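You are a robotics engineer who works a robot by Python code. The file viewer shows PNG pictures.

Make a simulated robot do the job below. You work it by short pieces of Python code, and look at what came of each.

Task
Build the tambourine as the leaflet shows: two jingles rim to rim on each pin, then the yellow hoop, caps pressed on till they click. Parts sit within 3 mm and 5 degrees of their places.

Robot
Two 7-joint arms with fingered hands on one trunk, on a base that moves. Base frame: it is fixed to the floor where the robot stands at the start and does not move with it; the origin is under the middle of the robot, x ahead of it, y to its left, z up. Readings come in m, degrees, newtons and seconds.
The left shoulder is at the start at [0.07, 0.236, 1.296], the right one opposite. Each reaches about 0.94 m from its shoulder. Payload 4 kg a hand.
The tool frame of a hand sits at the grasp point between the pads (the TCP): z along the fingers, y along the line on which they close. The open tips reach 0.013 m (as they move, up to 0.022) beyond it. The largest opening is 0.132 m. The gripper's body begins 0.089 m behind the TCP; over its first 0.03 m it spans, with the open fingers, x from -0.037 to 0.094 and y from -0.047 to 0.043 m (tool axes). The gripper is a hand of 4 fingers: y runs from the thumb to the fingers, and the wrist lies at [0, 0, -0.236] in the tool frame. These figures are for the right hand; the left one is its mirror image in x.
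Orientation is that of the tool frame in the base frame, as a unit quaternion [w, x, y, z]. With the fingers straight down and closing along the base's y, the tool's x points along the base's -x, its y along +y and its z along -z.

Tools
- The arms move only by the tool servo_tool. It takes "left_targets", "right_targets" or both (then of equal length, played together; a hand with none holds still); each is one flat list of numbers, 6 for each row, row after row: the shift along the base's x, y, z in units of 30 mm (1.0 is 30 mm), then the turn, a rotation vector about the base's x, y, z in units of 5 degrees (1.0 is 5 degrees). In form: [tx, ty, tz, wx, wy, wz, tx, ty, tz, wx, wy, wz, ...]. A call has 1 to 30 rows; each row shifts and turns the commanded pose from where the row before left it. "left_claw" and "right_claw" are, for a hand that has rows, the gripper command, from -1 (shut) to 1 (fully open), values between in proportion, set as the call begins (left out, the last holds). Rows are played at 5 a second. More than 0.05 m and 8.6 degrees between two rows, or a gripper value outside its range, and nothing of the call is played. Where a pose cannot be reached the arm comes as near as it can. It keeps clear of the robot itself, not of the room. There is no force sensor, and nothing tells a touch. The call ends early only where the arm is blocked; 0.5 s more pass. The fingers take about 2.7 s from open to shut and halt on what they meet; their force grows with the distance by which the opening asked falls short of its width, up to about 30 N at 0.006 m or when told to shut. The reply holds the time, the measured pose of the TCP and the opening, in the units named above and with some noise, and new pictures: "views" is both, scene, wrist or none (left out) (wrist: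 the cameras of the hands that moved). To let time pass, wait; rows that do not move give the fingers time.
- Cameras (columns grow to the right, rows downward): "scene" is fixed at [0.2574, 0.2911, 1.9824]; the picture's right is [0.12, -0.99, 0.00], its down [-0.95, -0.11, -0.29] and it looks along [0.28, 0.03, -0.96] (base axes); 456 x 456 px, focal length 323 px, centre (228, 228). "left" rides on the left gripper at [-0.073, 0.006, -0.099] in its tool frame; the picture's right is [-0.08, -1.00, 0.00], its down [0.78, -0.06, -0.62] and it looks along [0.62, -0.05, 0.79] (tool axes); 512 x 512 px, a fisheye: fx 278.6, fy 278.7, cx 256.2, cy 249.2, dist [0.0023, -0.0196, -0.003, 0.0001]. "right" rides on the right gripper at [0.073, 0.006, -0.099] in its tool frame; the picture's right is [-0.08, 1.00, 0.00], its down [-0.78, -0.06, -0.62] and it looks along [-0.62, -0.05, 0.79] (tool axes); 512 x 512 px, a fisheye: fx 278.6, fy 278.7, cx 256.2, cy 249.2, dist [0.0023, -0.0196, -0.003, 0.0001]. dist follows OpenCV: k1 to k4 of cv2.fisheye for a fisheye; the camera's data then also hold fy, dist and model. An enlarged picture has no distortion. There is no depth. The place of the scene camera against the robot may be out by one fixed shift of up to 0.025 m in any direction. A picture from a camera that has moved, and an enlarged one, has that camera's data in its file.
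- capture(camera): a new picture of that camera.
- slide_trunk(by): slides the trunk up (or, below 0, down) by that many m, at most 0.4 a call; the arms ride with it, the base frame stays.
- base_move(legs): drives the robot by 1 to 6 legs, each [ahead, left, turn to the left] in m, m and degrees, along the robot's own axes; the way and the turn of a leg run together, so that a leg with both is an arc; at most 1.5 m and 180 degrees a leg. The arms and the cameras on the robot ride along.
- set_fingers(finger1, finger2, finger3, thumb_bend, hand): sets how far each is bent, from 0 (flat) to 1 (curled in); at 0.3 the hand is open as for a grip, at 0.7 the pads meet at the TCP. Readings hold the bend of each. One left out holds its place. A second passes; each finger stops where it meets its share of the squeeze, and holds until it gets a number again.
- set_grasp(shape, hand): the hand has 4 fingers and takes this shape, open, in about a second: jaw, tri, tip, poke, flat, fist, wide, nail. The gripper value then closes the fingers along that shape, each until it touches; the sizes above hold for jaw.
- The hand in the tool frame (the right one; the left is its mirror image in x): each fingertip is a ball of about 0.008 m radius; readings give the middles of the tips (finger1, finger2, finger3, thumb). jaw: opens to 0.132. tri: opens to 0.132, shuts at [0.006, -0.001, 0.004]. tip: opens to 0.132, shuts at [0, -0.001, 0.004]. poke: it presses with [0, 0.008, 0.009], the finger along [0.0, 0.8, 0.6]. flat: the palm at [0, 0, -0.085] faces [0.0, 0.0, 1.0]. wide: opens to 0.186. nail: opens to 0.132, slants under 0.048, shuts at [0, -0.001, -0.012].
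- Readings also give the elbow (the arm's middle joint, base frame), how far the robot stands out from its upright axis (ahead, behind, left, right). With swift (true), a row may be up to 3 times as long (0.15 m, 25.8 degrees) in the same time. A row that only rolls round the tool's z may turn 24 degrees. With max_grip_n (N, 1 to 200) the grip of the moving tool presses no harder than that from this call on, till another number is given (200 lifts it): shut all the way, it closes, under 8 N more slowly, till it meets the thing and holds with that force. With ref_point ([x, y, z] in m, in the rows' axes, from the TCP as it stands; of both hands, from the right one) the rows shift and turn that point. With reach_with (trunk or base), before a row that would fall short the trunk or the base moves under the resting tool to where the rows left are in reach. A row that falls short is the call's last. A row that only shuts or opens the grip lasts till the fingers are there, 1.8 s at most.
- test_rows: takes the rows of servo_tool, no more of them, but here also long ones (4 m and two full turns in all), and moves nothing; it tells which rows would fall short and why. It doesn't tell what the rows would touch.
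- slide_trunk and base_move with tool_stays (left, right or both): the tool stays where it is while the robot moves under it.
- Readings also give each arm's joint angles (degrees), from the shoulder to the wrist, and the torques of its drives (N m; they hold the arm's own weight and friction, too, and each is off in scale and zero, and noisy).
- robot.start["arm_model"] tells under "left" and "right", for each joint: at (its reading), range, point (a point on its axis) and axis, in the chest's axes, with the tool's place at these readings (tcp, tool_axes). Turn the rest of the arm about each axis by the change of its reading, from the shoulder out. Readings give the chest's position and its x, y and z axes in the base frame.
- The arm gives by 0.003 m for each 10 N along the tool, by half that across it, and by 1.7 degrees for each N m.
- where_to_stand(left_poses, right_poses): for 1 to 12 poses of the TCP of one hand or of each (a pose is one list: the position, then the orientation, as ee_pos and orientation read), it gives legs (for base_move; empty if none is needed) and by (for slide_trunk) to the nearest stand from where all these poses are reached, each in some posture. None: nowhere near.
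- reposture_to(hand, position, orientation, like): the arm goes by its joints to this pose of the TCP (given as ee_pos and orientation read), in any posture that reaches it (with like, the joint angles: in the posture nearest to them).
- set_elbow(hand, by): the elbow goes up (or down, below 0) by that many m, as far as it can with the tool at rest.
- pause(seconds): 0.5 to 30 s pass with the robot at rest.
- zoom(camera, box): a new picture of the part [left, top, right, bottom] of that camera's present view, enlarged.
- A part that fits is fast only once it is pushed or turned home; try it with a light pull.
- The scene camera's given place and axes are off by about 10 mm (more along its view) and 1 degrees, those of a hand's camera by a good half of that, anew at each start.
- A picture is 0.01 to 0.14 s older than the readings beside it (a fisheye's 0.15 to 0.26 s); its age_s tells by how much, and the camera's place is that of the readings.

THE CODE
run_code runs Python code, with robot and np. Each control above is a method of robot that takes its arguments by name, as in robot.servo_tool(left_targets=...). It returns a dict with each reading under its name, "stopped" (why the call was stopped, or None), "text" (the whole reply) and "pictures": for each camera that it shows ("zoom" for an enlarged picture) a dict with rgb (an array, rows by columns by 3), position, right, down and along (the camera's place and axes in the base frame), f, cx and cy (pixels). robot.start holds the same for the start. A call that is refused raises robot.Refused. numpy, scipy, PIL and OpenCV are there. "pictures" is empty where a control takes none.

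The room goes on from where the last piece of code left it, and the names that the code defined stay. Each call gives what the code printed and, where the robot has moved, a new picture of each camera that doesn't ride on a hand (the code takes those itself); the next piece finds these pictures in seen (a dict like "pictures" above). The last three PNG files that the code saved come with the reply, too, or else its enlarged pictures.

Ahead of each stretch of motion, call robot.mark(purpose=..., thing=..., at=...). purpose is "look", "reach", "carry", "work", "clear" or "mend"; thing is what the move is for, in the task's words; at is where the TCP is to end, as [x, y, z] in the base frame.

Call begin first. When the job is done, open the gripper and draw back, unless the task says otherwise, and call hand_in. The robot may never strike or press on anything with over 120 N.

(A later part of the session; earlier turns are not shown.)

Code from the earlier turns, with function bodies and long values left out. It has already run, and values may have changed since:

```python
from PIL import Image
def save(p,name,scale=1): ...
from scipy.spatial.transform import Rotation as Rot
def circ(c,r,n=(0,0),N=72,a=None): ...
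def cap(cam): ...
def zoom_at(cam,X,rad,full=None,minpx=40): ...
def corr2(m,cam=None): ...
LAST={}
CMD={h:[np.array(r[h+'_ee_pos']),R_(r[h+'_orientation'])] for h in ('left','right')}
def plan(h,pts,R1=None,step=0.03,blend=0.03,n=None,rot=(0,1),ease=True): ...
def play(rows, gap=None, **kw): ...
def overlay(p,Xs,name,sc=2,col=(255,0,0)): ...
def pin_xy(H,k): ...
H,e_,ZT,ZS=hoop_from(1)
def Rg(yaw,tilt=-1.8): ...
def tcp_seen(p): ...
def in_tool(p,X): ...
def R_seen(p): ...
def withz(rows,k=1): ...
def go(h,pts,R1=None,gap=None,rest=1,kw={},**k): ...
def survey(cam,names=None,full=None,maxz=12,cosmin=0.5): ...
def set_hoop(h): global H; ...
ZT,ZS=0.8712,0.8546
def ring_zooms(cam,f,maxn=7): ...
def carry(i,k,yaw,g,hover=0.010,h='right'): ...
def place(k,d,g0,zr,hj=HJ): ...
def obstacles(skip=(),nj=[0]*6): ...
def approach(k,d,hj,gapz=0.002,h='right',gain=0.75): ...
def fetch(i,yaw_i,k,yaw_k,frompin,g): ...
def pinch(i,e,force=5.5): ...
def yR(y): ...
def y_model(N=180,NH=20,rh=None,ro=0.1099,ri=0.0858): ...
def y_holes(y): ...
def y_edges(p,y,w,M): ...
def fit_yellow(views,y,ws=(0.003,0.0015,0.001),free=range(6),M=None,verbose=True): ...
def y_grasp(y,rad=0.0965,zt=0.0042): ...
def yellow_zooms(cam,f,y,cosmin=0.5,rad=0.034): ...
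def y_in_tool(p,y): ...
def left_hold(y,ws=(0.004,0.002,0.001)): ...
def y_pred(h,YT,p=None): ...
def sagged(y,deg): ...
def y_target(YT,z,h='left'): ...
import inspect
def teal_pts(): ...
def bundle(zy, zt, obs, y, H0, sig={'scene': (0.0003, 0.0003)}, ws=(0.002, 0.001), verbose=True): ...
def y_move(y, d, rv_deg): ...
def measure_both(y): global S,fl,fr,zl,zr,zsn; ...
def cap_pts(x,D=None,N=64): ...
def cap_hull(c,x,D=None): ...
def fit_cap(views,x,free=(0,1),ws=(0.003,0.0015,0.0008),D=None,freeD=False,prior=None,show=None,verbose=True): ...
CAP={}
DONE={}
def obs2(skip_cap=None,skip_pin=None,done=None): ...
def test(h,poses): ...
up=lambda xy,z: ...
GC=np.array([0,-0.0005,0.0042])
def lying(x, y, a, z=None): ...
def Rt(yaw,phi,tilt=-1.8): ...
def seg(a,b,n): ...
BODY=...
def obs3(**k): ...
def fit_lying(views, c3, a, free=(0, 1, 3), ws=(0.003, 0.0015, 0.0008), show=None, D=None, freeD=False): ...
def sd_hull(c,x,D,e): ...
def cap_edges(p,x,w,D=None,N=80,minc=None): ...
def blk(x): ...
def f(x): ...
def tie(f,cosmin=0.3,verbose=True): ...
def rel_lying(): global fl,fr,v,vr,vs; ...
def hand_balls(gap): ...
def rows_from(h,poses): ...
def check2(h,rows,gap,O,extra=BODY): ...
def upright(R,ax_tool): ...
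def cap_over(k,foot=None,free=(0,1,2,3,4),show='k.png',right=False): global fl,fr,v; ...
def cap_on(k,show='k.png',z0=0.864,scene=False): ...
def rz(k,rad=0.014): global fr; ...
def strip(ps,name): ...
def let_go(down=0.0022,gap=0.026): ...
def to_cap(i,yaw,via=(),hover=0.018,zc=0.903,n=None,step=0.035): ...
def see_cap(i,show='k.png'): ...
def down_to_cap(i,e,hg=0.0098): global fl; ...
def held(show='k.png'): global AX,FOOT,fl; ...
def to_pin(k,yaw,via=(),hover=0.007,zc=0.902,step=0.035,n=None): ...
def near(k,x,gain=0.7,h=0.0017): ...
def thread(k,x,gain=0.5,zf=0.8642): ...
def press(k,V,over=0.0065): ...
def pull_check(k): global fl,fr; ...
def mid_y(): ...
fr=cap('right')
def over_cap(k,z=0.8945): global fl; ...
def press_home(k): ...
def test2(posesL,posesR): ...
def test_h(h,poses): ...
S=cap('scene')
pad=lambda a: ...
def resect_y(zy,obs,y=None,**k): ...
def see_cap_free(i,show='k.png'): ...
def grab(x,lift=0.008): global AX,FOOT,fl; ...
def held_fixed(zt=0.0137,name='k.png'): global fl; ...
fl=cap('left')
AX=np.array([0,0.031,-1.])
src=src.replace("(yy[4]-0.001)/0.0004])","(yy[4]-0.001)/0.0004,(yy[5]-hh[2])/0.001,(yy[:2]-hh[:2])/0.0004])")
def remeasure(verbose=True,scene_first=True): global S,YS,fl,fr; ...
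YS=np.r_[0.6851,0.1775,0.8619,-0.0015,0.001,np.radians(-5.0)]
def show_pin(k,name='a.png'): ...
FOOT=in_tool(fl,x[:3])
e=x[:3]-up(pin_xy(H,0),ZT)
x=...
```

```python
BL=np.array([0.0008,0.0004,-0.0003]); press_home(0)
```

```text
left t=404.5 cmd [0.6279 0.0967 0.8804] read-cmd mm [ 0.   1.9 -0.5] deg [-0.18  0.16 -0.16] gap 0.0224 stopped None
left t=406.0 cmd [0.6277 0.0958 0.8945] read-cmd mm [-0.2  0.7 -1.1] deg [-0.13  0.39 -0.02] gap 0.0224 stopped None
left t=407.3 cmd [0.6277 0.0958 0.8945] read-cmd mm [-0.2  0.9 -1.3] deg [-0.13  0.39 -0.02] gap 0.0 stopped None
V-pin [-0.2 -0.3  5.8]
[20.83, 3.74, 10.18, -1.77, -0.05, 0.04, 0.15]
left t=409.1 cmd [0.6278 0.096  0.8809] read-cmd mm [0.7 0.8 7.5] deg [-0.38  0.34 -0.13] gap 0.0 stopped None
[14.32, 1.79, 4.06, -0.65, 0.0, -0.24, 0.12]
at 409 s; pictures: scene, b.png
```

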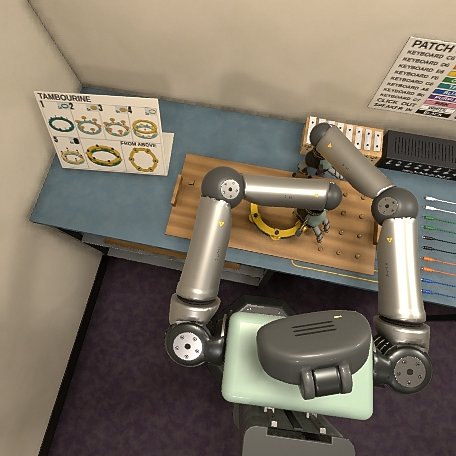

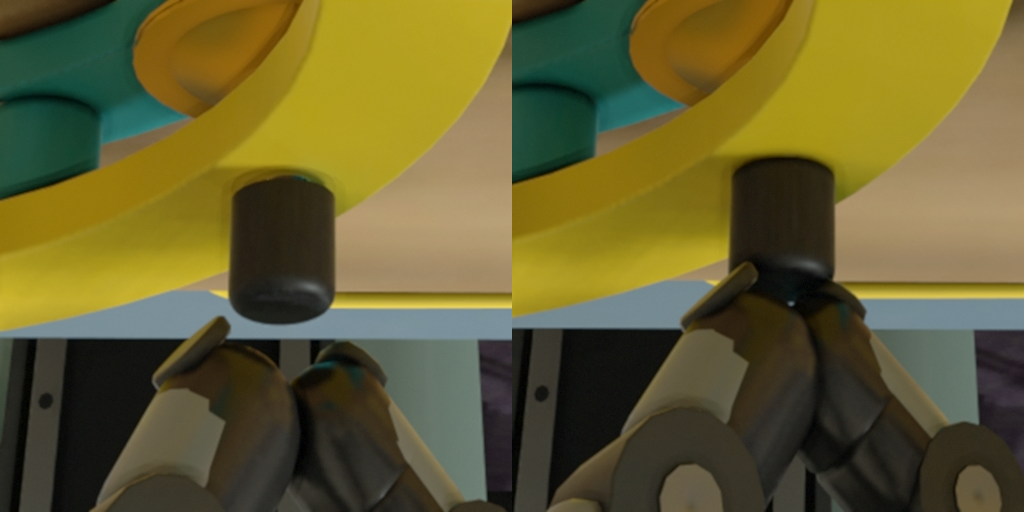

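```python
DONE[0]=0
src2=inspect.getsource(pull_check).replace("up(pin,0.8724)","up(pin,0.8719)").replace("ya=fit_yellow(yellow_zooms('right',fr,YS,rad=0.05),YS)","ya=fit_yellow(yellow_zooms('right',fr,YS,rad=0.05,cosmin=0.4),YS,free=range(5))").replace("yb_=fit_yellow(yellow_zooms('right',fr,YS,rad=0.05),YS)","yb_=fit_yellow(yellow_zooms('right',fr,YS,rad=0.05,cosmin=0.4),YS,free=range(5))"); exec(src2)
pull_check(0)
```

```text
left t=410.2 cmd [0.6278 0.096  0.8919] read-cmd mm [-0.4  1.4 -1.1] deg [-0.13  0.39 -0.02] gap 0.0 stopped None
left t=411.5 cmd [0.6278 0.096  0.8919] read-cmd mm [-0.2  2.2 -0.4] deg [-0.13  0.39 -0.02] gap 0.0245 stopped None
cap [0.6288 0.0977 0.8625] tilt [1.  2.5] D [ 6.97 13.    2.  ] [80, 80] med 0.46
foot off pin mm [-0.4  0.1] over hoop 0.44
left t=412.8 cmd [0.628  0.0963 0.8768] read-cmd mm [ 0.7  2.4 -0.4] deg [-0.13  0.39 -0.02] gap 0.0245 stopped None
pinch-foot [-0.2  0.1 10.1]
left t=414.3 cmd [0.628  0.0963 0.8768] read-cmd mm [ 0.7  2.3 -0.4] deg [-0.13  0.39 -0.02] gap 0.0093 stopped None
yellow [0.6866 0.176  0.8635] deg [ 0.1  -0.07 -4.9 ] edges {-2: 543, -1: 392, 0: 11, 1: 55, 2: 38, 3: 0, 4: 0, 5: 0} med 0.75
left t=415.3 cmd [0.628  0.0963 0.8803] read-cmd mm [-0.2  1.  -0.8] deg [-0.13  0.39 -0.02] gap 0.0086 stopped None
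yellow [0.6866 0.1755 0.8642] deg [-0.18  0.14 -4.9 ] edges {-2: 548, -1: 390, 0: 6, 1: 58, 2: 35, 3: 1, 4: 0, 5: 0} med 0.77
hoop rise at each pin mm [1.3 1.  0.4 0.1 0.4 1. ]
at 415 s; pictures: scene, k.png, a.png
```

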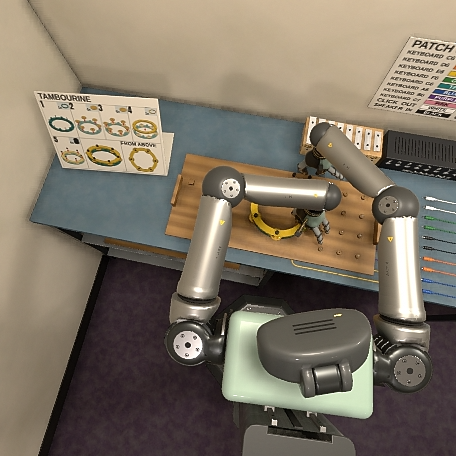

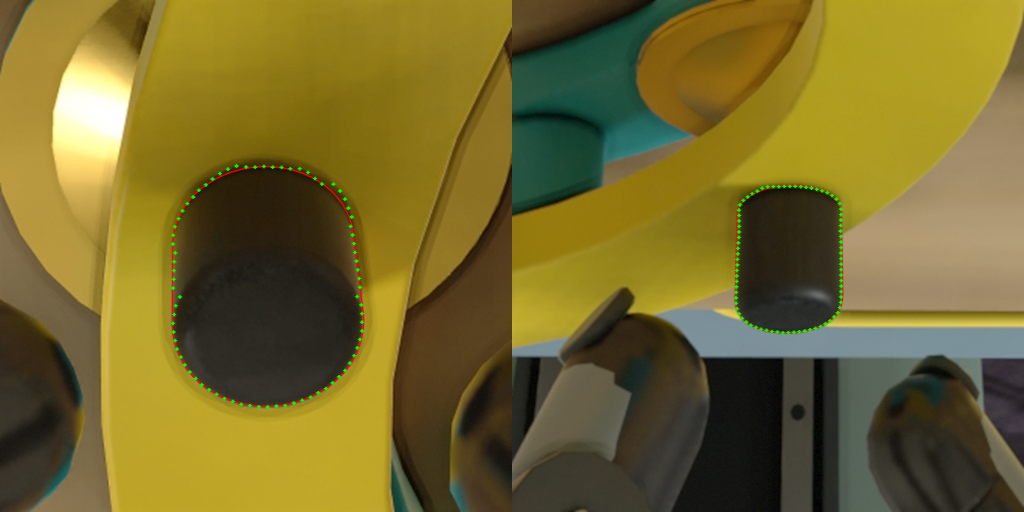

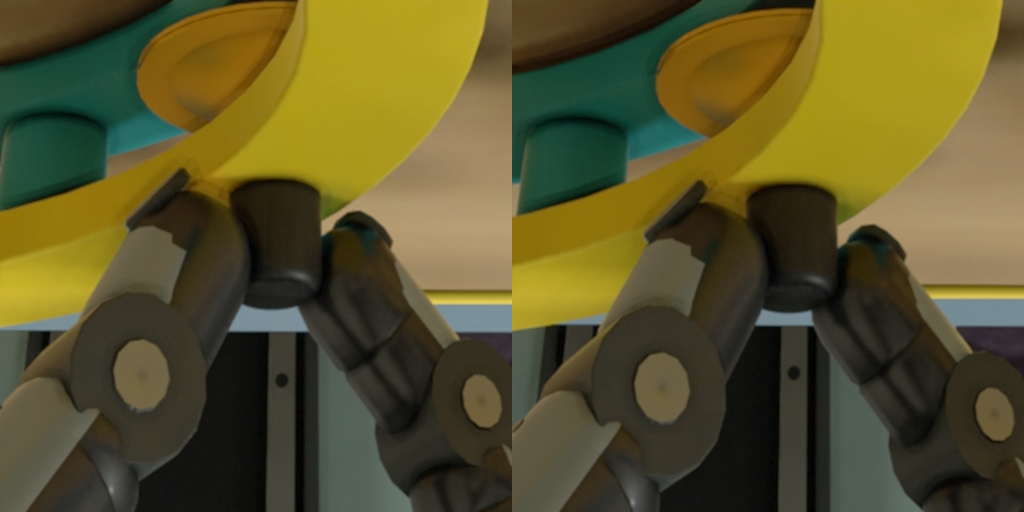

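```python
p0=CMD['left'][0].copy(); TL=np.array([0.58,0.235,0.92])
print(test('left',[(up(p0,0.91),Rg(150)),(TL,Rg(152))]).split('\n')[0])
robot.mark(purpose='clear',thing='cap',at=[float(v) for v in TL])
go('left',[p0-[0,0,0.0025]],n=2,rest=0); play({'left':np.zeros((2,6))},{'left':0.026})
go('left',[up(p0,0.895)],n=2,rest=0)
r=go('left',[up(p0,0.915),TL],Rg(152),gap=0.10,n=9,rest=3)
remeasure(); save(fl,'a.png',1.5)
```

```text
every row is in reach
left t=416.0 cmd [0.628  0.0963 0.8778] read-cmd mm [ 0.3  1.2 -1.3] deg [-0.13  0.39 -0.02] gap 0.0085 stopped None
left t=417.6 cmd [0.628  0.0963 0.8778] read-cmd mm [ 0.3  1.  -1.1] deg [-0.13  0.39 -0.02] gap 0.023 stopped None
left t=418.4 cmd [0.628  0.0963 0.895 ] read-cmd mm [-1.8  1.8  0.1] deg [-0.13  0.39 -0.02] gap 0.023 stopped None
left t=421.3 cmd [0.58  0.235 0.92 ] read-cmd mm [ 0.4  2.9 -0.3] deg [ 0.09  0.24 -0.13] gap 0.0992 stopped None
y [0.685  0.1774 0.8619] [-0.08  0.05 -4.72] H [0.6844 0.1777] -4.74 rel [ 0.58 -0.24] 0.02 sd [0.22 0.09 0.93]
  left [-0.9  5.1 -1.5 -0.2 -1.5  0.6] 772 0 ['p1_1', 'p2_1']
  right [-5.2  2.  -2.6 -0.3  2.2  0.2] 1161 4 ['p1_1']
  scene [-0.2 -0.4 -0.1  0.1 -0.1  0.4] 704 0 []
hole-pin [[0.6, -0.3], [0.6, -0.2], [0.6, -0.2], [0.6, -0.2], [0.6, -0.3], [0.6, -0.3]]
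at 421 s; pictures: scene, a.png
```

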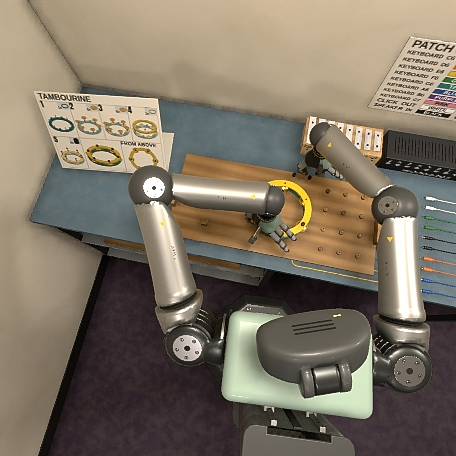

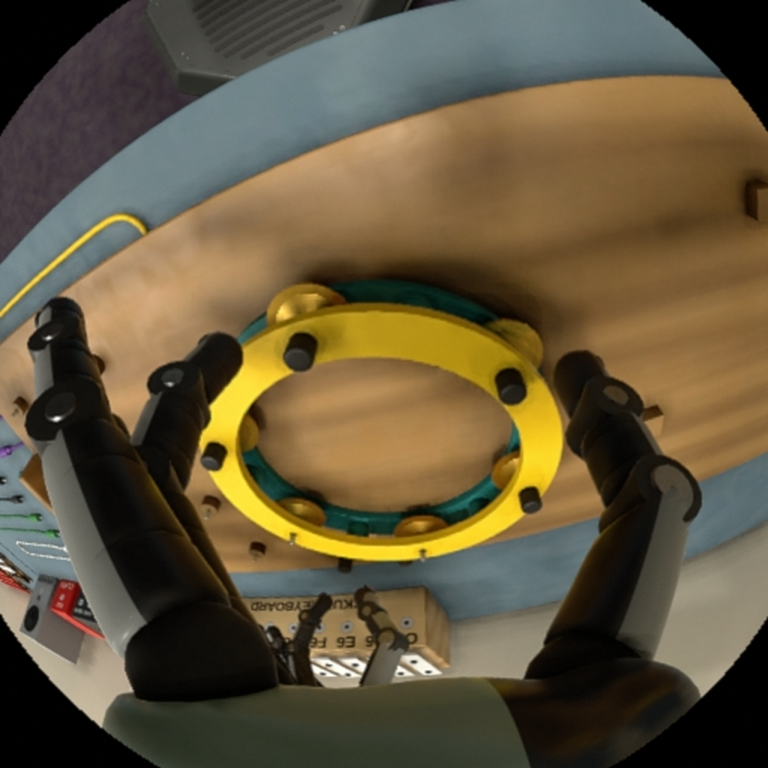

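```python
src3=inspect.getsource(fit_cap).replace("(0.00008 if p['cam']=='left' else 0.00025)","({'left':0.00008,'right':0.00012,'scene':0.00004}[p['cam']]*np.linalg.norm(x[:3]-c['position'])/0.13)"); assert 'scene' in src3; exec(src3)
W='right'
def mid_y(h='right'): f=LAST[h+'_fingertips']; return (f[1][1]-0.008+f[3][1]+0.0093)/2
def both():
    global fl,fr
    fl=tie(cap('left'),verbose=False); fr=tie(cap('right'),cosmin=0.4,verbose=False)
def pinchR(): return tcp_seen(fr)+R_seen(fr).apply(GC)
def see_capR(i,show='k.png'):
    X=CAP[i][:3]+[0,0,0.006]; vr=zoom_at('right',X,0.016,fr); vl=zoom_at('left',X,0.016,fl); Gs=pinchR()
    xa=fit_cap([vr],CAP[i],free=(0,1),ws=(0.003,0.0015,0.0008,0.0005)); xb=fit_cap([vr,vl],xa,free=(0,1,2),ws=(0.0015,0.0008,0.0005),show=show)
    for xx in (xa,xb): e=Gs-xx[:3]; print('pinch-foot',np.round(e*1000,1),'tool x,y',np.round(R_seen(fr).inv().apply(np.r_[e[:2],0])[:2]*1000,1))
    print('tcp-cmd',np.round((tcp_seen(fr)-CMD['right'][0])*1000,1),'read-cmd',np.round((LAST['right_ee_pos']-CMD['right'][0])*1000,1)); return xa,xb,Gs
both(); xa,xb,Gs=see_capR(5); print(LAST['right_fingertips'])
```

```text
cap [0.8281 0.075  0.83  ] tilt [0. 0.] D [ 6.97 13.    2.  ] [53] med 0.5
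cap [0.8282 0.0749 0.8304] tilt [0. 0.] D [ 6.97 13.    2.  ] [53, 40] med 0.79
pinch-foot [ 0.2  1.6 43.8] tool x,y [ 0.3 -1.5]
pinch-foot [-0.   1.7 43.3] tool x,y [ 0.1 -1.6]
tcp-cmd [-0.5 -1.   0.2] read-cmd [ 0.3 -0.5 -0.8]
[[0.0232, 0.1029, -0.0119], [-0.0001, 0.0201, 0.0046], [-0.0236, 0.1006, -0.011], [0.0, -0.0229, 0.0029]]
at 421 s; pictures: k.png
```

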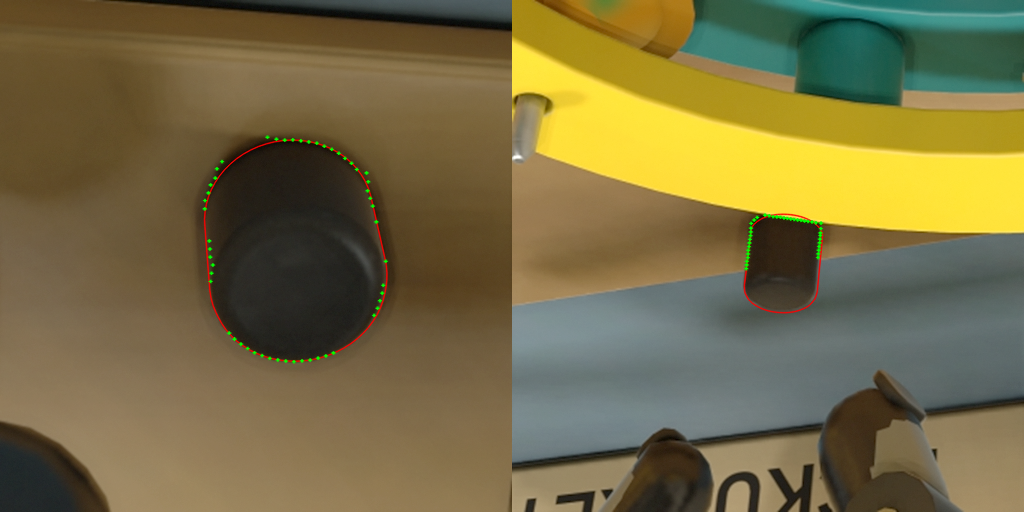

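```python
src4=inspect.getsource(cap_edges).replace("if o.max()<38 or (sat<0.33 and o.max()<110) or (o.max()<75 and sat<0.6): continue","if not (o[2]>o[0]+9 and o.max()>55) and (o.max()<38 or (sat<0.33 and o.max()<110) or (o.max()<75 and sat<0.6)): continue"); assert 'o[2]>o[0]' in src4; exec(src4)
CAP[5][:2]=xa[:2]; xa,xb,Gs=see_capR(5); e=Gs-(xa+xb)[:3]/2
T=CMD['right'][0]-e*[0.7,0.7,1]+[0,0,0.0101]
rows=withz(plan('right',[T+[0,0,0.015],T],n=7,blend=0.005),3); print([int(c[0]*1000) for c in check2('right',rows,0.026,obs3(skip_cap=5),extra=())])
robot.mark(purpose='reach',thing='cap',at=[float(v) for v in T])
r=play({'right':rows}); both(); xa,xb,Gs=see_capR(5)
```

```text
cap [0.8281 0.075  0.83  ] tilt [0. 0.] D [ 6.97 13.    2.  ] [32] med 0.51
cap [0.828  0.0749 0.8298] tilt [0. 0.] D [ 6.97 13.    2.  ] [34, 44] med 0.91
pinch-foot [ 0.1  1.6 43.8] tool x,y [ 0.2 -1.5]
pinch-foot [ 0.2  1.7 43.9] tool x,y [ 0.4 -1.7]
tcp-cmd [-0.5 -1.   0.2] read-cmd [ 0.3 -0.5 -0.8]
[28, 27, 21, 13, 7, 2, 0, 0, 0, 0]
right t=423.6 cmd [0.8286 0.0761 0.8441] read-cmd mm [-1.2 -1.4 -0.1] deg [ 0.29  0.32 -0.08] gap 0.0255 stopped None
cap [0.8282 0.0749 0.83  ] tilt [0. 0.] D [ 6.97 13.    2.  ] [65] med 1.18
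cap [0.8287 0.075  0.8308] tilt [0. 0.] D [ 6.97 13.    2.  ] [66, 20] med 0.58
pinch-foot [-0.6 -0.1 10.7] tool x,y [-0.6  0.1]
pinch-foot [-1.2 -0.2  9.9] tool x,y [-1.2  0.1]
tcp-cmd [-1.  -1.7  0.9] read-cmd [-1.2 -1.4 -0.1]
at 424 s; pictures: scene, k.png
```

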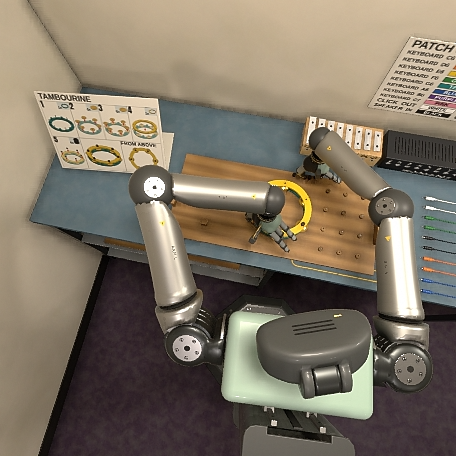

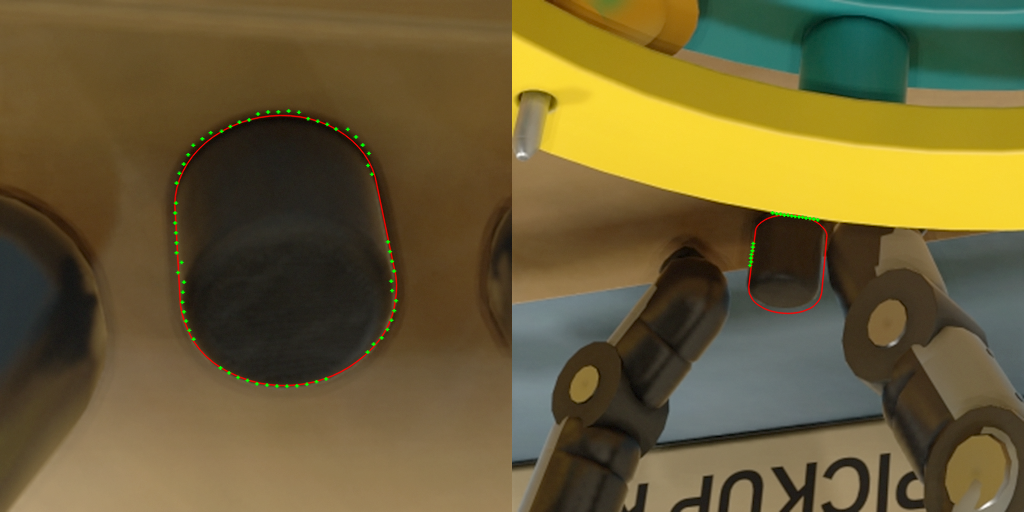

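```python
r=go('right',[CMD['right'][0]+[0.0004,0,-0.0008]],n=1,rest=2); both(); xa,xb,Gs=see_capR(5); e=Gs-xa[:3]; et=R_seen(fr).inv().apply(np.r_[e[:2],0])
def heldR(zt,name='k2.png'):
    global FOOT,AX
    both(); tc=tcp_seen(fr); Rs=R_seen(fr); F=tc+Rs.apply([0,mid_y(),zt]); vs=[zoom_at('right',F+[0,0,0.005],0.016,fr),zoom_at('left',F+[0,0,0.005],0.016,fl)]
    x=fit_cap(vs,np.r_[F,0,0],free=(0,1,2,3,4),ws=(0.002,0.001,0.0006),show=name,prior=lambda x:np.r_[x[3:]/0.03,(x[2]-F[2])/0.0003])
    FOOT=in_tool(fr,x[:3]); AX=Rs.inv().apply(Rot.from_rotvec([x[3],x[4],0]).apply([0,0,1])); print('foot in tool',np.round(FOOT*1000,1),'axis',AX); return x
def grabR(e,k,lift=0.012):
    r=play({'right':np.zeros((1,6))},{'right':0.0},max_grip_n=5.5)
    robot.mark(purpose='carry',thing='cap',at=[float(v) for v in up(pin_xy(H,k),0.877)])
    r=go('right',[CMD['right'][0]+[0,0,lift]],n=3,rest=2); print(r['right_fingertips']); return heldR(e[2]+0.0042)
if abs(et[0])<0.001 and 0.0088<e[2]<0.0106: x=grabR(e,1)
```

```text
right t=424.5 cmd [0.829  0.0761 0.8433] read-cmd mm [-1.2 -1.8  0.6] deg [ 0.41  0.21 -0.07] gap 0.0259 stopped None
cap [0.8283 0.0749 0.83  ] tilt [0. 0.] D [ 6.97 13.    2.  ] [58] med 1.32
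cap [0.8288 0.075  0.8308] tilt [0. 0.] D [ 6.97 13.    2.  ] [60, 21] med 0.9
pinch-foot [-0.4 -0.3 11.1] tool x,y [-0.4  0.2]
pinch-foot [-0.8 -0.4 10.3] tool x,y [-0.9  0.3]
tcp-cmd [-1.  -1.8  2.1] read-cmd [-1.2 -1.8  0.6]
at 425 s; pictures: scene, k.png
```

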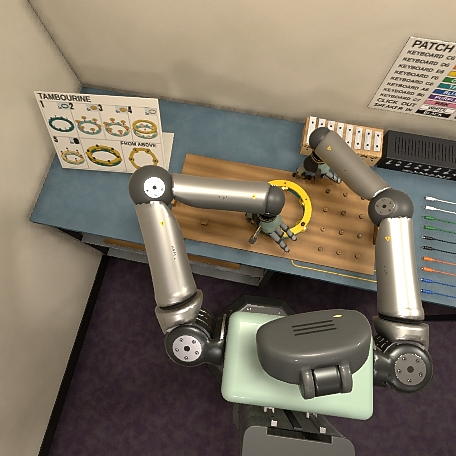

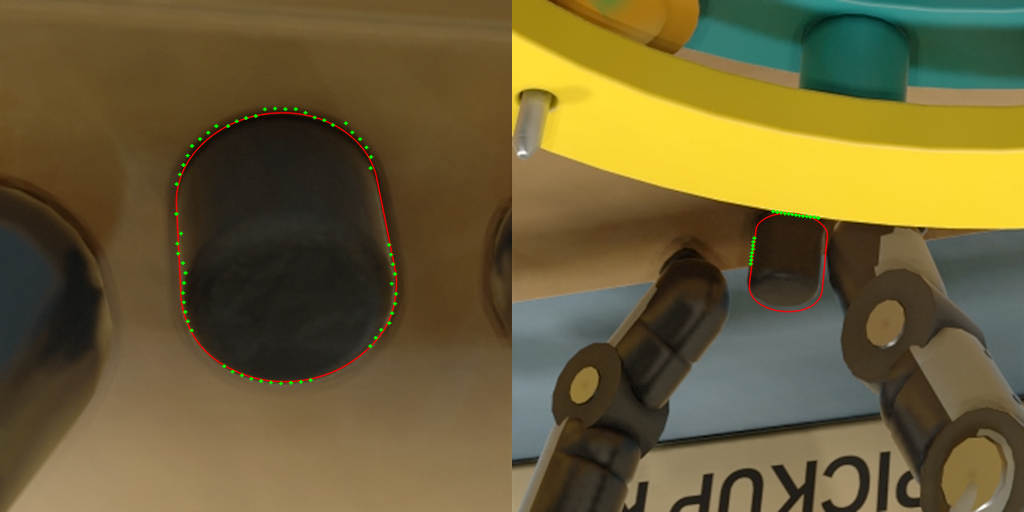

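```python
def balls_overlay(X,name='a.png',xc=None):
    v=zoom_at('left',X,0.012,fl,minpx=30); c=corr2(v); tc=tcp_seen(fr); Rs=R_seen(fr); f=LAST['right_fingertips']; L=[]
    for b,rad in (([0,f[1][1],0.005],0.008),([0,f[3][1],0.0035],0.0093)):
        C=tc+Rs.apply(b); d=C-c['position']; d/=np.linalg.norm(d); e1=np.cross(d,[0,0,1]); e1/=np.linalg.norm(e1); e2=np.cross(d,e1); a=np.linspace(0,2*np.pi,40)
        L.append(C+rad*(np.outer(np.cos(a),e1)+np.outer(np.sin(a),e2)))
    if xc is not None: L.append(cap_hull(c,xc)[0])
    v2=dict(v); v2['rgb']=(255*(np.asarray(v['rgb'])/255.)**0.7).astype(np.uint8); overlay(v2,L,name,2)
balls_overlay(CAP[5][:3]+[0,0,0.008],xc=xa)
```

```text
at 425 s; pictures: a.png
```

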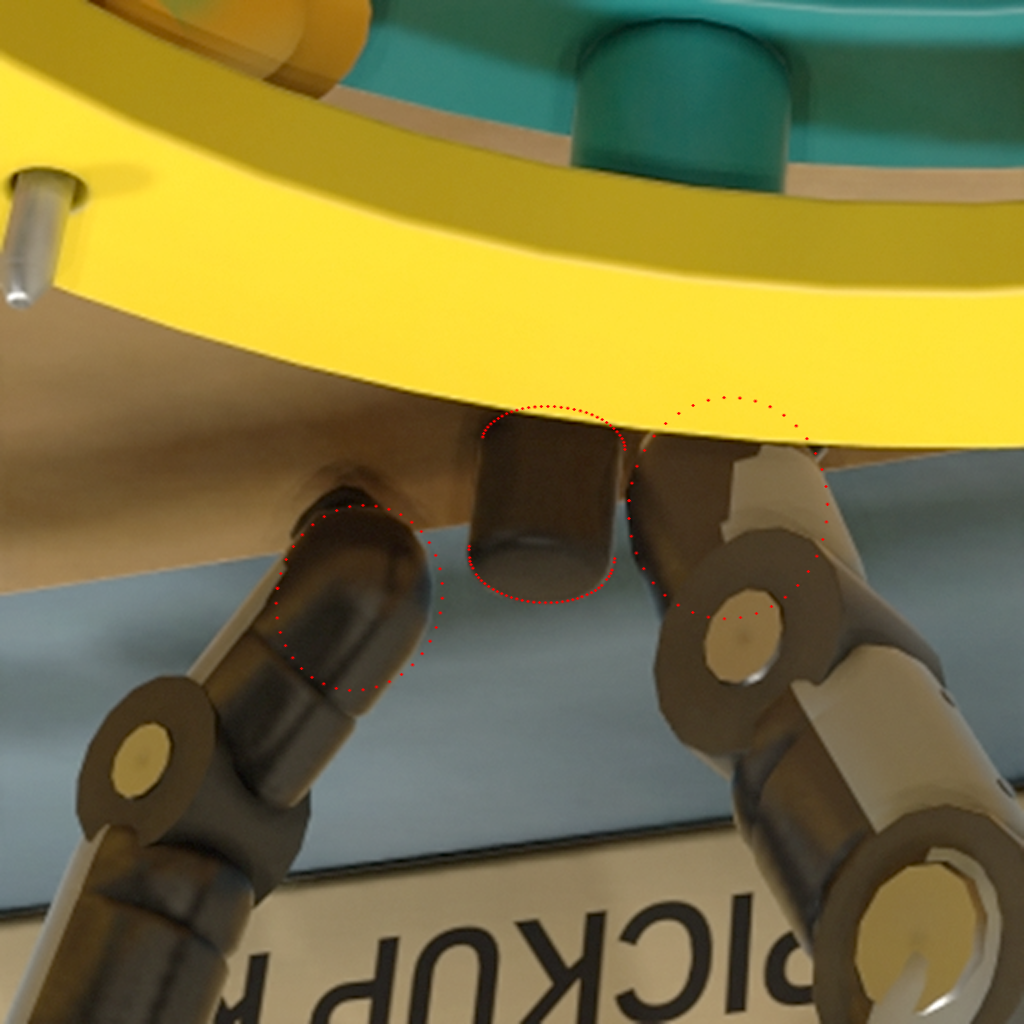

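```python
r=go('right',[CMD['right'][0]+[0.0002,0,-0.0015]],n=2,rest=2); both(); xa,xb,Gs=see_capR(5); e=Gs-xa[:3]; et=R_seen(fr).inv().apply(np.r_[e[:2],0])
if abs(et[0])<0.0011 and 0.0085<e[2]<0.0106: x=grabR(e,1)
```

```text
right t=425.8 cmd [0.8292 0.0761 0.8418] read-cmd mm [-1.3 -0.4  1.5] deg [ 0.53  0.22 -0.07] gap 0.0249 stopped None
cap [0.8283 0.075  0.83  ] tilt [0. 0.] D [ 6.97 13.    2.  ] [66] med 1.27
cap [0.8288 0.0751 0.8308] tilt [0. 0.] D [ 6.97 13.    2.  ] [71, 24] med 0.88
pinch-foot [-0.  -0.1 10.6] tool x,y [-0.1  0.1]
pinch-foot [-0.6 -0.2  9.8] tool x,y [-0.6  0.2]
tcp-cmd [-0.9 -1.6  3. ] read-cmd [-1.3 -0.4  1.5]
right t=427.1 cmd [0.8292 0.0761 0.8418] read-cmd mm [ 0.3 -0.   1.4] deg [0.64 0.22 0.04] gap 0.012 stopped None
right t=428.2 cmd [0.8292 0.0761 0.8538] read-cmd mm [-1.  -1.4 -1.3] deg [0.19 0.2  0.04] gap 0.0116 stopped None
[[0.0235, 0.0811, 0.0017], [0.0, 0.0116, 0.0052], [-0.0227, 0.0801, 0.0017], [-0.0002, -0.0159, 0.0033]]
cap [0.8274 0.0744 0.8397] tilt [ 0.3 -2. ] D [ 6.97 13.    2.  ] [50, 31] med 0.38
foot in tool [-0.6 -0.8 14.1] axis [-0.0416  0.0348 -0.9985]
at 428 s; pictures: scene, k.png, k2.png
```

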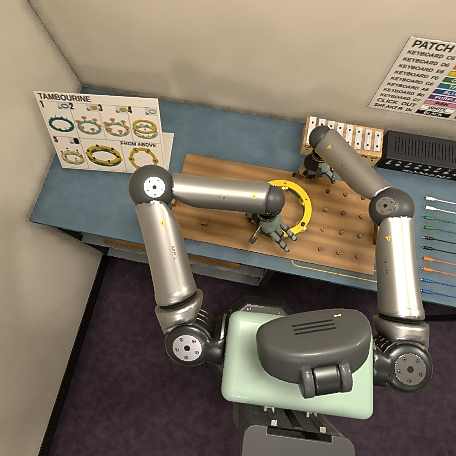

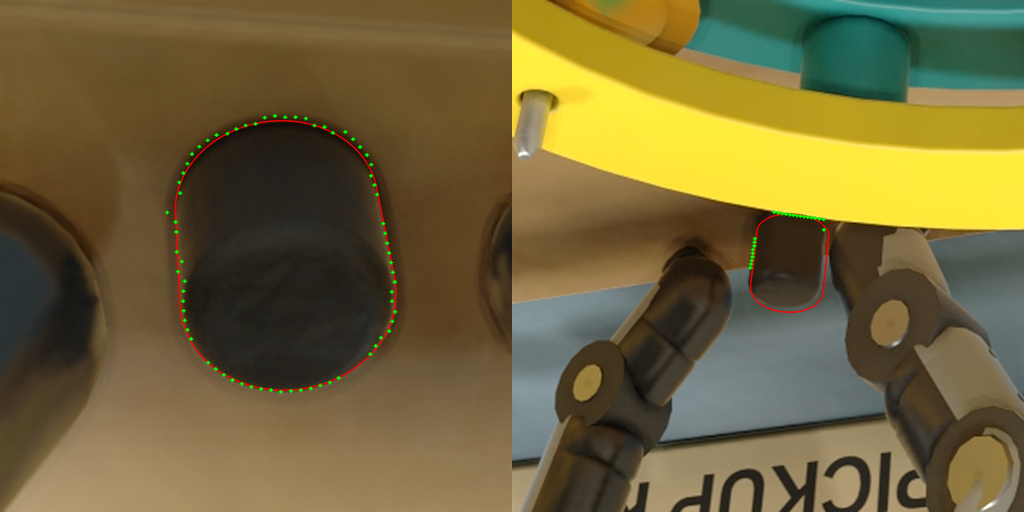

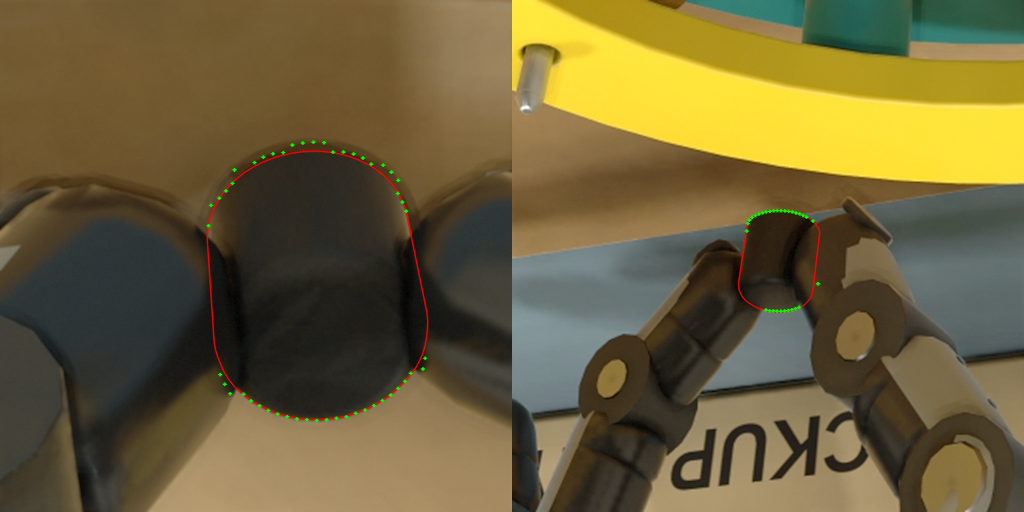

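```python
BR=np.array([-0.0009,-0.0014,0.0007])
BODYR=[((-b[0],b[1],b[2]),r_) for b,r_ in BODY]
def to_pinR(k,yaw,ci,hover=0.007,zc=0.900,step=0.025):
    R=Rg(yaw); T=up(pin_xy(H,k),ZT+hover)-R.apply(FOOT)-BR; p0=CMD['right'][0]
    rows=withz(plan('right',[up(p0,zc),up(T,zc+0.002),T],R,rot=(0.2,0.85),blend=0.012,step=step),3)
    print(len(rows),[(int(c[0]*1000)) for c in check2('right',rows,0.012,obs3(skip_cap=ci),extra=BODYR)]); return rows,T
def cap_overR(k,show='k.png'):
    global FOOT
    both(); tc=tcp_seen(fr); Rs=R_seen(fr); F=tc+Rs.apply(FOOT); vs=[zoom_at('right',F+[0,0,0.002],0.018,fr),zoom_at('left',F+[0,0,0.002],0.014,fl)]; a=Rs.apply(AX); x0=np.r_[F,-a[1],a[0]]
    x=fit_cap(vs,x0,free=(0,1,2,3,4),ws=(0.002,0.001,0.0006,0.0005),show=show,prior=lambda x:np.r_[(x[3:]-x0[3:])/0.03,(x[:3]-x0[:3])/0.001])
    print('foot-pin',np.round((x[:3]-up(pin_xy(H,k),ZT))*1000,1),'in tool',np.round(in_tool(fr,x[:3])*1000,1),'tcp-cmd',np.round((tc-CMD['right'][0])*1000,1)); return x
rows,T=to_pinR(1,178,5); t=robot.test_rows(right_targets=[float(v) for v in rows.ravel()])['text']; print(t.split('\n')[0])
if 'every row' in t:
    r=play({'right':rows}); remeasure(); x=cap_overR(1); show_pin(1)
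```

```text
13 [14, 26, 29, 45, 35, 27, 26, 21, 15, 11, 11, 11, 11]
every row is in reach
right t=431.5 cmd [0.7277 0.0901 0.8916] read-cmd mm [-0.1 -1.  -0.2] deg [-0.15 -0.14 -0.06] gap 0.0118 stopped None
y [0.6855 0.1777 0.8619] [-0.08  0.05 -4.68] H [0.6849 0.1778] -4.67 rel [ 0.58 -0.08] -0.0 sd [0.2  0.17 0.96]
  left [ 0.3  4.7 -1.7 -0.5 -0.9  0.5] 763 0 ['p1_1', 'p2_1']
  right [-3.9  2.5 -1.6 -1.   0.9 -1.1] 947 0 ['p2_1']
  scene [-0.1 -0.6  0.1  0.3 -0.   0.5] 582 0 []
hole-pin [[0.6, -0.1], [0.6, -0.1], [0.6, -0.1], [0.6, -0.1], [0.6, -0.1], [0.6, -0.1]]
cap [0.7265 0.0879 0.8781] tilt [ 0.7 -0.6] D [ 6.97 13.    2.  ] [47, 40] med 0.24
foot-pin [-0.3 -1.3  6.9] in tool [-0.9 -0.7 14.2] tcp-cmd [-0.3 -2.4  0.8]
at 432 s; pictures: scene, k.png, t.png, a.png
```

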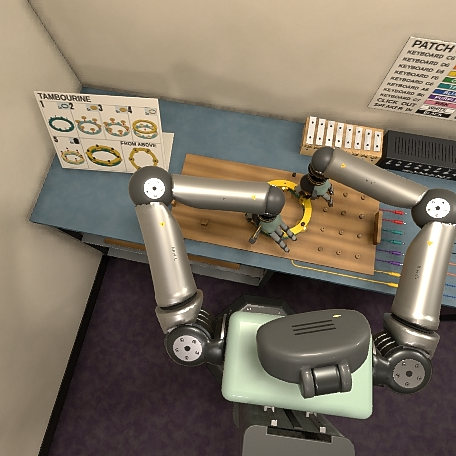

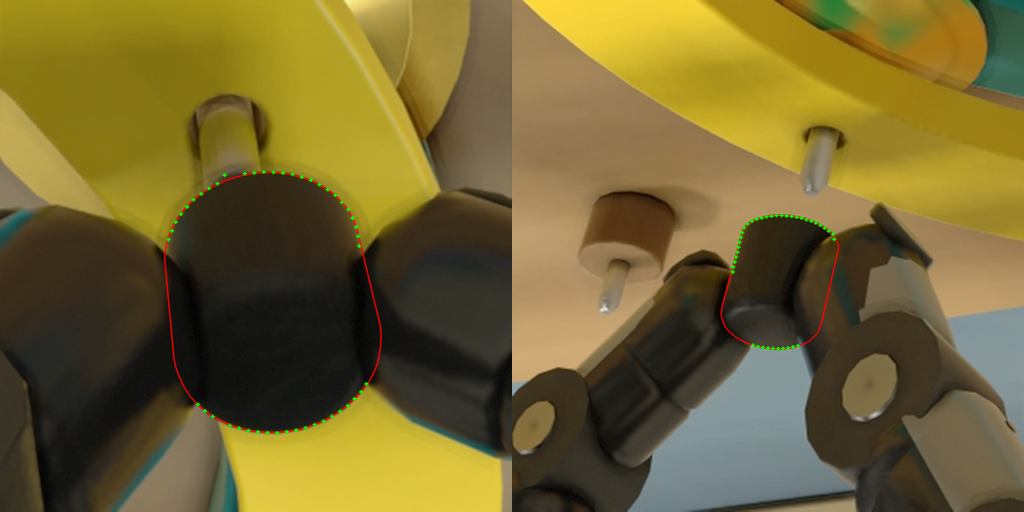

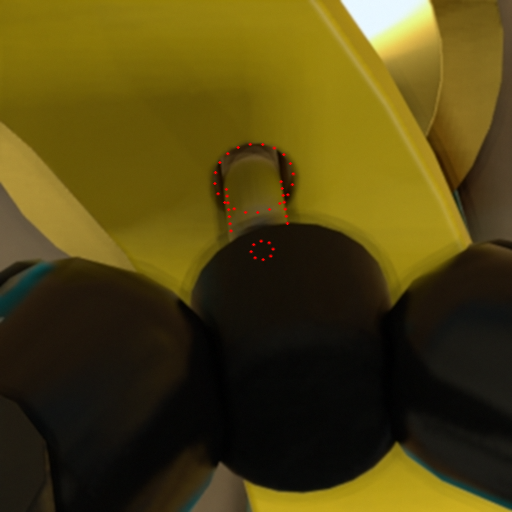

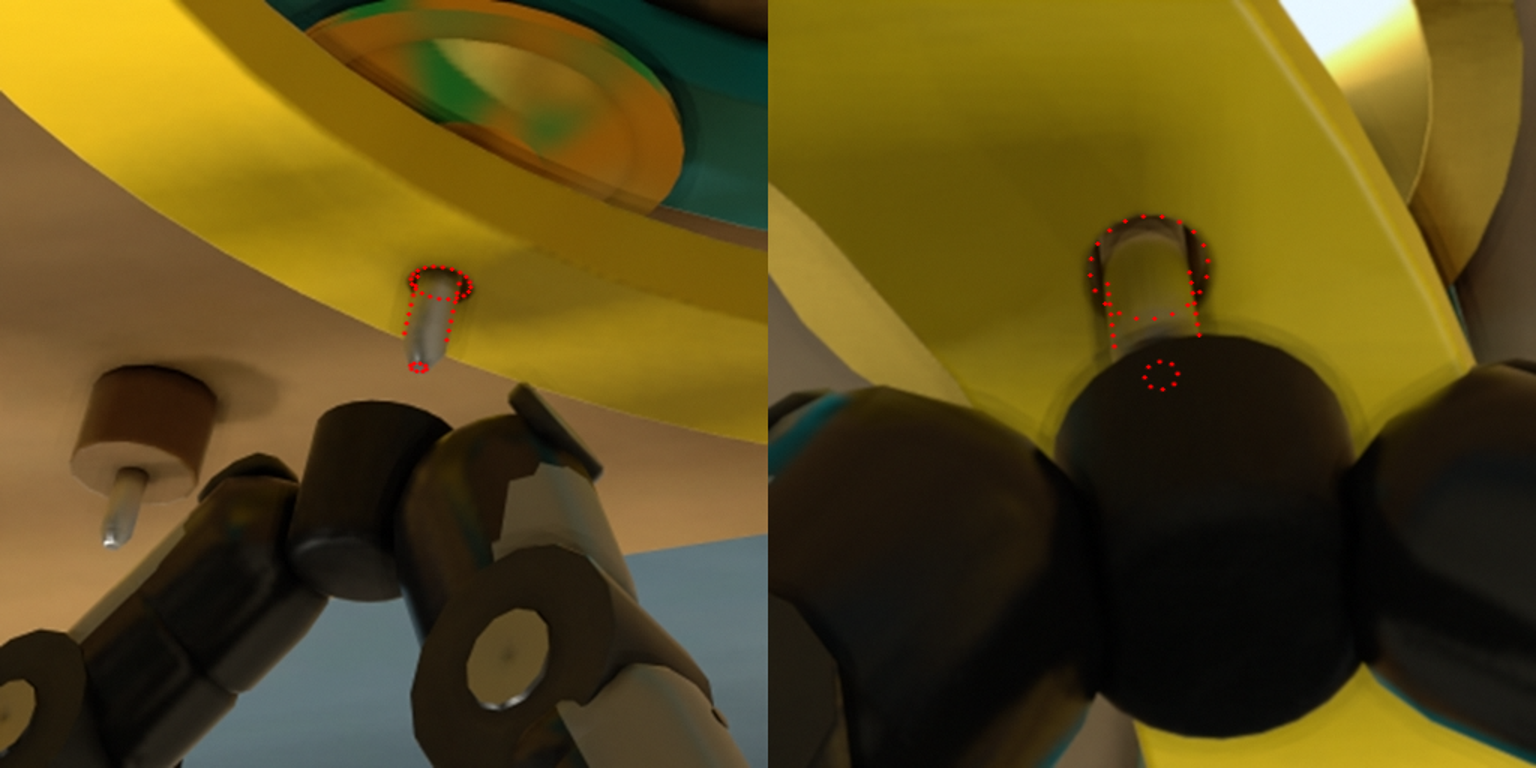

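```python
def nearR(k,x,gain=0.65,h=0.0018):
    e=x[:3]-up(pin_xy(H,k),ZT); go('right',[CMD['right'][0]-e*[gain,gain,1]+[0,0,h]],n=3,rest=3); return cap_overR(k)
def threadR(k,x,gain=0.5,zf=0.865):
    e=x[:3]-up(pin_xy(H,k),ZT); p0=CMD['right'][0].copy(); c=-e[:2]*gain
    go('right',[p0+np.r_[c,-0.001],p0+np.r_[c,zf-x[2]]],n=5,rest=2,blend=0.001); return cap_overR(k)
FOOT=in_tool(fr,x[:3]); x=nearR(1,x); e=x[:3]-up(pin_xy(H,1),ZT)
if np.linalg.norm(e[:2])<0.0014 and e[2]>-0.0005: x=threadR(1,x)
```

```text
right t=432.8 cmd [0.728  0.0909 0.8865] read-cmd mm [-0.2 -0.  -0.1] deg [-0.15 -0.14 -0.06] gap 0.0118 stopped None
cap [0.7271 0.0902 0.873 ] tilt [ 1.  -2.2] D [ 6.97 13.    2.  ] [50, 40] med 0.34
foot-pin [0.2 1.  1.8] in tool [-0.7 -0.8 14.2] tcp-cmd [-0.2 -1.   0.7]
right t=434.3 cmd [0.7278 0.0904 0.8785] read-cmd mm [-1.6 -1.4 -0.9] deg [-0.15 -0.15 -0.17] gap 0.0118 stopped None
cap [0.7272 0.0897 0.8647] tilt [ 0.1 -2.6] D [ 6.97 13.    2.  ] [47, 43] med 0.39
foot-pin [ 0.4  0.5 -6.5] in tool [-0.8 -0.3 14.2] tcp-cmd [ 0.2 -0.5  0.5]
at 434 s; pictures: scene, k.png
```

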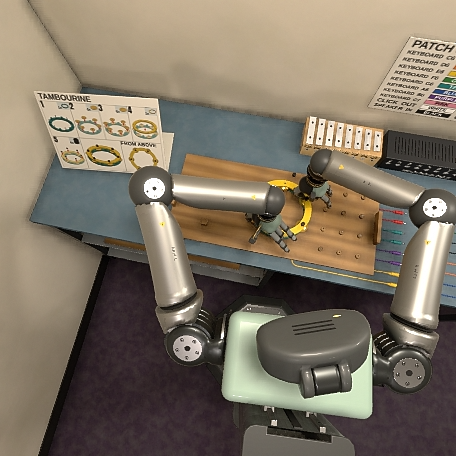

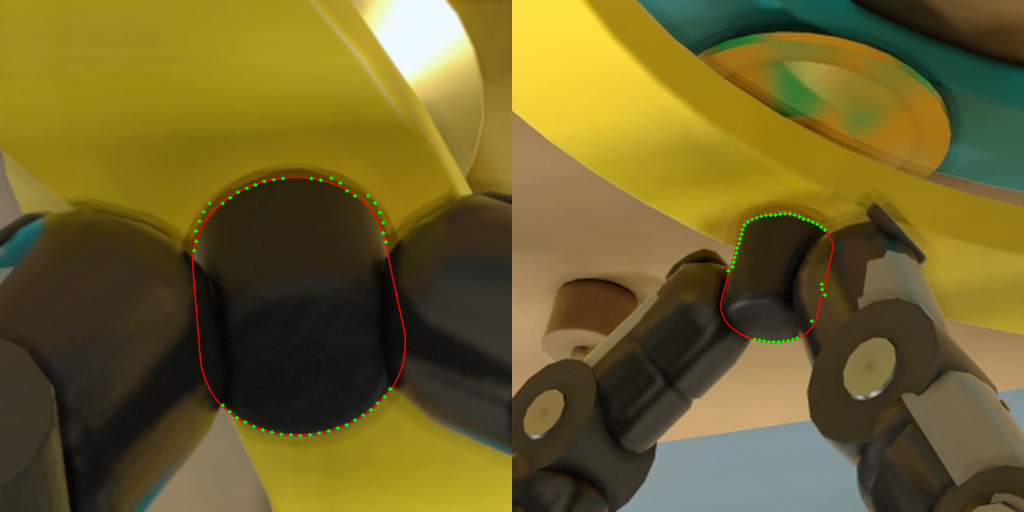

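```python
def lz(k,rad=0.012):
    global fl
    fl=cap('left'); return zoom_at('left',up(pin_xy(H,k),0.869),rad,fl)
def press_homeR(k,over=0.0065):
    pin=pin_xy(H,k); off=in_tool(fr,up(pin,0.866)); gap=0.024+2*abs(off[1]+0.0007)
    robot.mark(purpose='work',thing='cap',at=[float(v) for v in up(pin,0.887)])
    p0,R=CMD['right']; p0=p0.copy(); R1=R*Rot.from_euler('x',1.8,degrees=True); b=tcp_seen(fr)-p0; T=up(pin,0.8935)-R1.apply([0,-0.0015,0])-np.r_[(b[:2]+BR[:2])/2,0]
    play({'right':np.zeros((1,6))},{'right':gap})
    go('right',[p0+[0,0,0.008],T],R1,n=4,rest=1,blend=0.003)
    r=play({'right':np.zeros((1,6))},{'right':0.0},max_grip_n=200); print(r['right_joint torques'])
    both(); V=tcp_seen(fr)+R_seen(fr).apply([0,-0.0015,0.012]); print('V-pin',np.round((V-up(pin,0.8765))*1000,1)); before=lz(k)
    if np.linalg.norm(V[:2]-pin)<0.003:
        p0=CMD['right'][0].copy(); c=(pin-V[:2])*0.6; dz=V[2]-0.8752
        r=go('right',[p0+np.r_[c,-0.003],p0+np.r_[c,-dz-over]],n=6,rest=2,blend=0.001); print(r['right_joint torques'])
    strip([before,lz(k)],'b.png')
press_homeR(1)
```

```text
right t=436.0 cmd [0.7278 0.0904 0.8785] read-cmd mm [-1.6 -0.9 -0.9] deg [-0.15 -0.14 -0.06] gap 0.0261 stopped None
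right t=437.1 cmd [0.7271 0.0886 0.8935] read-cmd mm [-0.5 -0.8 -1.8] deg [-0.12 -0.23 -0.06] gap 0.0261 stopped None
right t=438.8 cmd [0.7271 0.0886 0.8935] read-cmd mm [-0.4 -0.8 -2.1] deg [-0.23 -0.23 -0.06] gap 0.0 stopped None
[21.16, 0.03, 7.58, -1.94, 0.02, 0.1, 0.09]
V-pin [ 0.6 -0.1  5. ]
right t=440.6 cmd [0.7268 0.0887 0.8807] read-cmd mm [-0.1  0.3  7.8] deg [-0.12 -0.34 -0.06] gap 0.0 stopped None
[13.3, -1.9, 4.48, -0.68, 0.9, -0.28, 0.03]
at 441 s; pictures: scene, b.png
```

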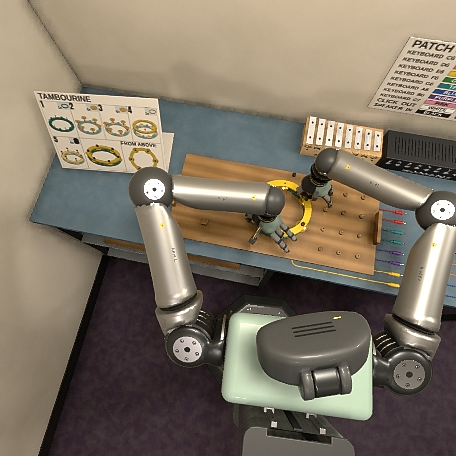

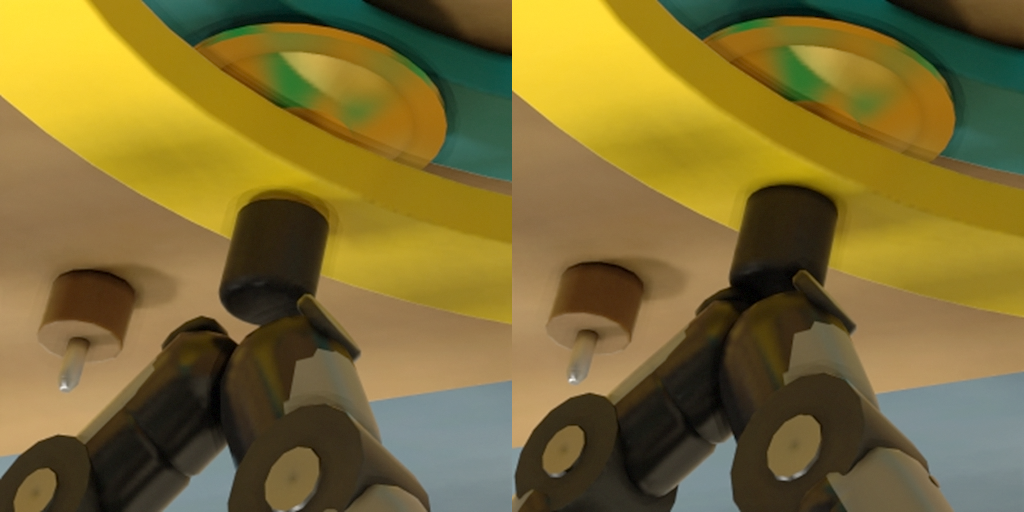

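```python
def pull_checkR(k):
    global fl,fr
    p1=CMD['right'][0].copy(); go('right',[p1+[0,0,0.0115]],n=3,rest=0); play({'right':np.zeros((3,6))},{'right':0.025})
    remeasure(False); x=cap_on(k,z0=0.862)
    if x[2]-y_holes(YS)[k][2]>0.001: print('NOT SEATED'); return
    pin=pin_xy(H,k); d=(up(pin,0.8722)-pinchR())*[0.7,0.7,1]
    robot.mark(purpose='work',thing='cap',at=[float(v) for v in CMD['right'][0]+d])
    go('right',[CMD['right'][0]+d],n=4,rest=2)
    both(); e=pinchR()-up(pin,0.8622); print('pinch-foot',np.round(e*1000,1))
    if np.linalg.norm(e[:2])>0.002 or e[2]>0.0116: print('OFF'); return
    play({'right':np.zeros((1,6))},{'right':0.0},max_grip_n=6); A=lz(k,0.02); ya=fit_yellow(yellow_zooms('left',fl,YS,rad=0.04,cosmin=0.4),YS,free=range(5))
    go('right',[CMD['right'][0]+[0,0,0.0038]],n=2,rest=2); B=lz(k,0.02); yb_=fit_yellow(yellow_zooms('left',fl,YS,rad=0.04,cosmin=0.4),YS,free=range(5))
    print('hoop rise at each pin mm',np.round((y_holes(yb_)-y_holes(ya))[:,2]*1000,1)); strip([A,B],'a.png')
DONE[1]=5; pull_checkR(1)
```

```text
right t=441.7 cmd [0.7268 0.0887 0.8922] read-cmd mm [-0.2  0.8  0.8] deg [-0.12 -0.11  0.05] gap 0.0 stopped None
right t=443.1 cmd [0.7268 0.0887 0.8922] read-cmd mm [-0.4  0.1 -1.3] deg [-0.12 -0.11 -0.06] gap 0.025 stopped None
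cap [0.7268 0.0887 0.8625] tilt [-0.6 -2.3] D [ 6.97 13.    2.  ] [80, 78] med 0.5
foot off pin mm [0.4 0.1] over hoop 0.52
right t=444.4 cmd [0.7264 0.0887 0.8763] read-cmd mm [ 0.3 -1.2 -0.4] deg [-0.12 -0.11 -0.06] gap 0.025 stopped None
pinch-foot [ 0.4 -1.  11.1]
right t=445.7 cmd [0.7264 0.0887 0.8763] read-cmd mm [ 0.5 -0.9 -0.2] deg [-0.   -0.11 -0.06] gap 0.0087 stopped None
yellow [0.6862 0.1778 0.8639] deg [-0.02 -0.14 -4.66] edges {-2: 399, -1: 277, 0: 0, 1: 0, 2: 25, 3: 0, 4: 0, 5: 0} med 0.68
right t=446.7 cmd [0.7264 0.0887 0.8801] read-cmd mm [-0.8 -0.3 -2.8] deg [-0.12 -0.11 -0.06] gap 0.0093 stopped None
yellow [0.6872 0.1774 0.8607] deg [ 1.24  1.02 -4.66] edges {-2: 329, -1: 141, 0: 10, 1: 14, 2: 12, 3: 24, 4: 0, 5: 0} med 1.09
hoop rise at each pin mm [-3.8 -6.  -5.3 -2.5 -0.4 -1. ]
at 447 s; pictures: scene, k.png, a.png
```

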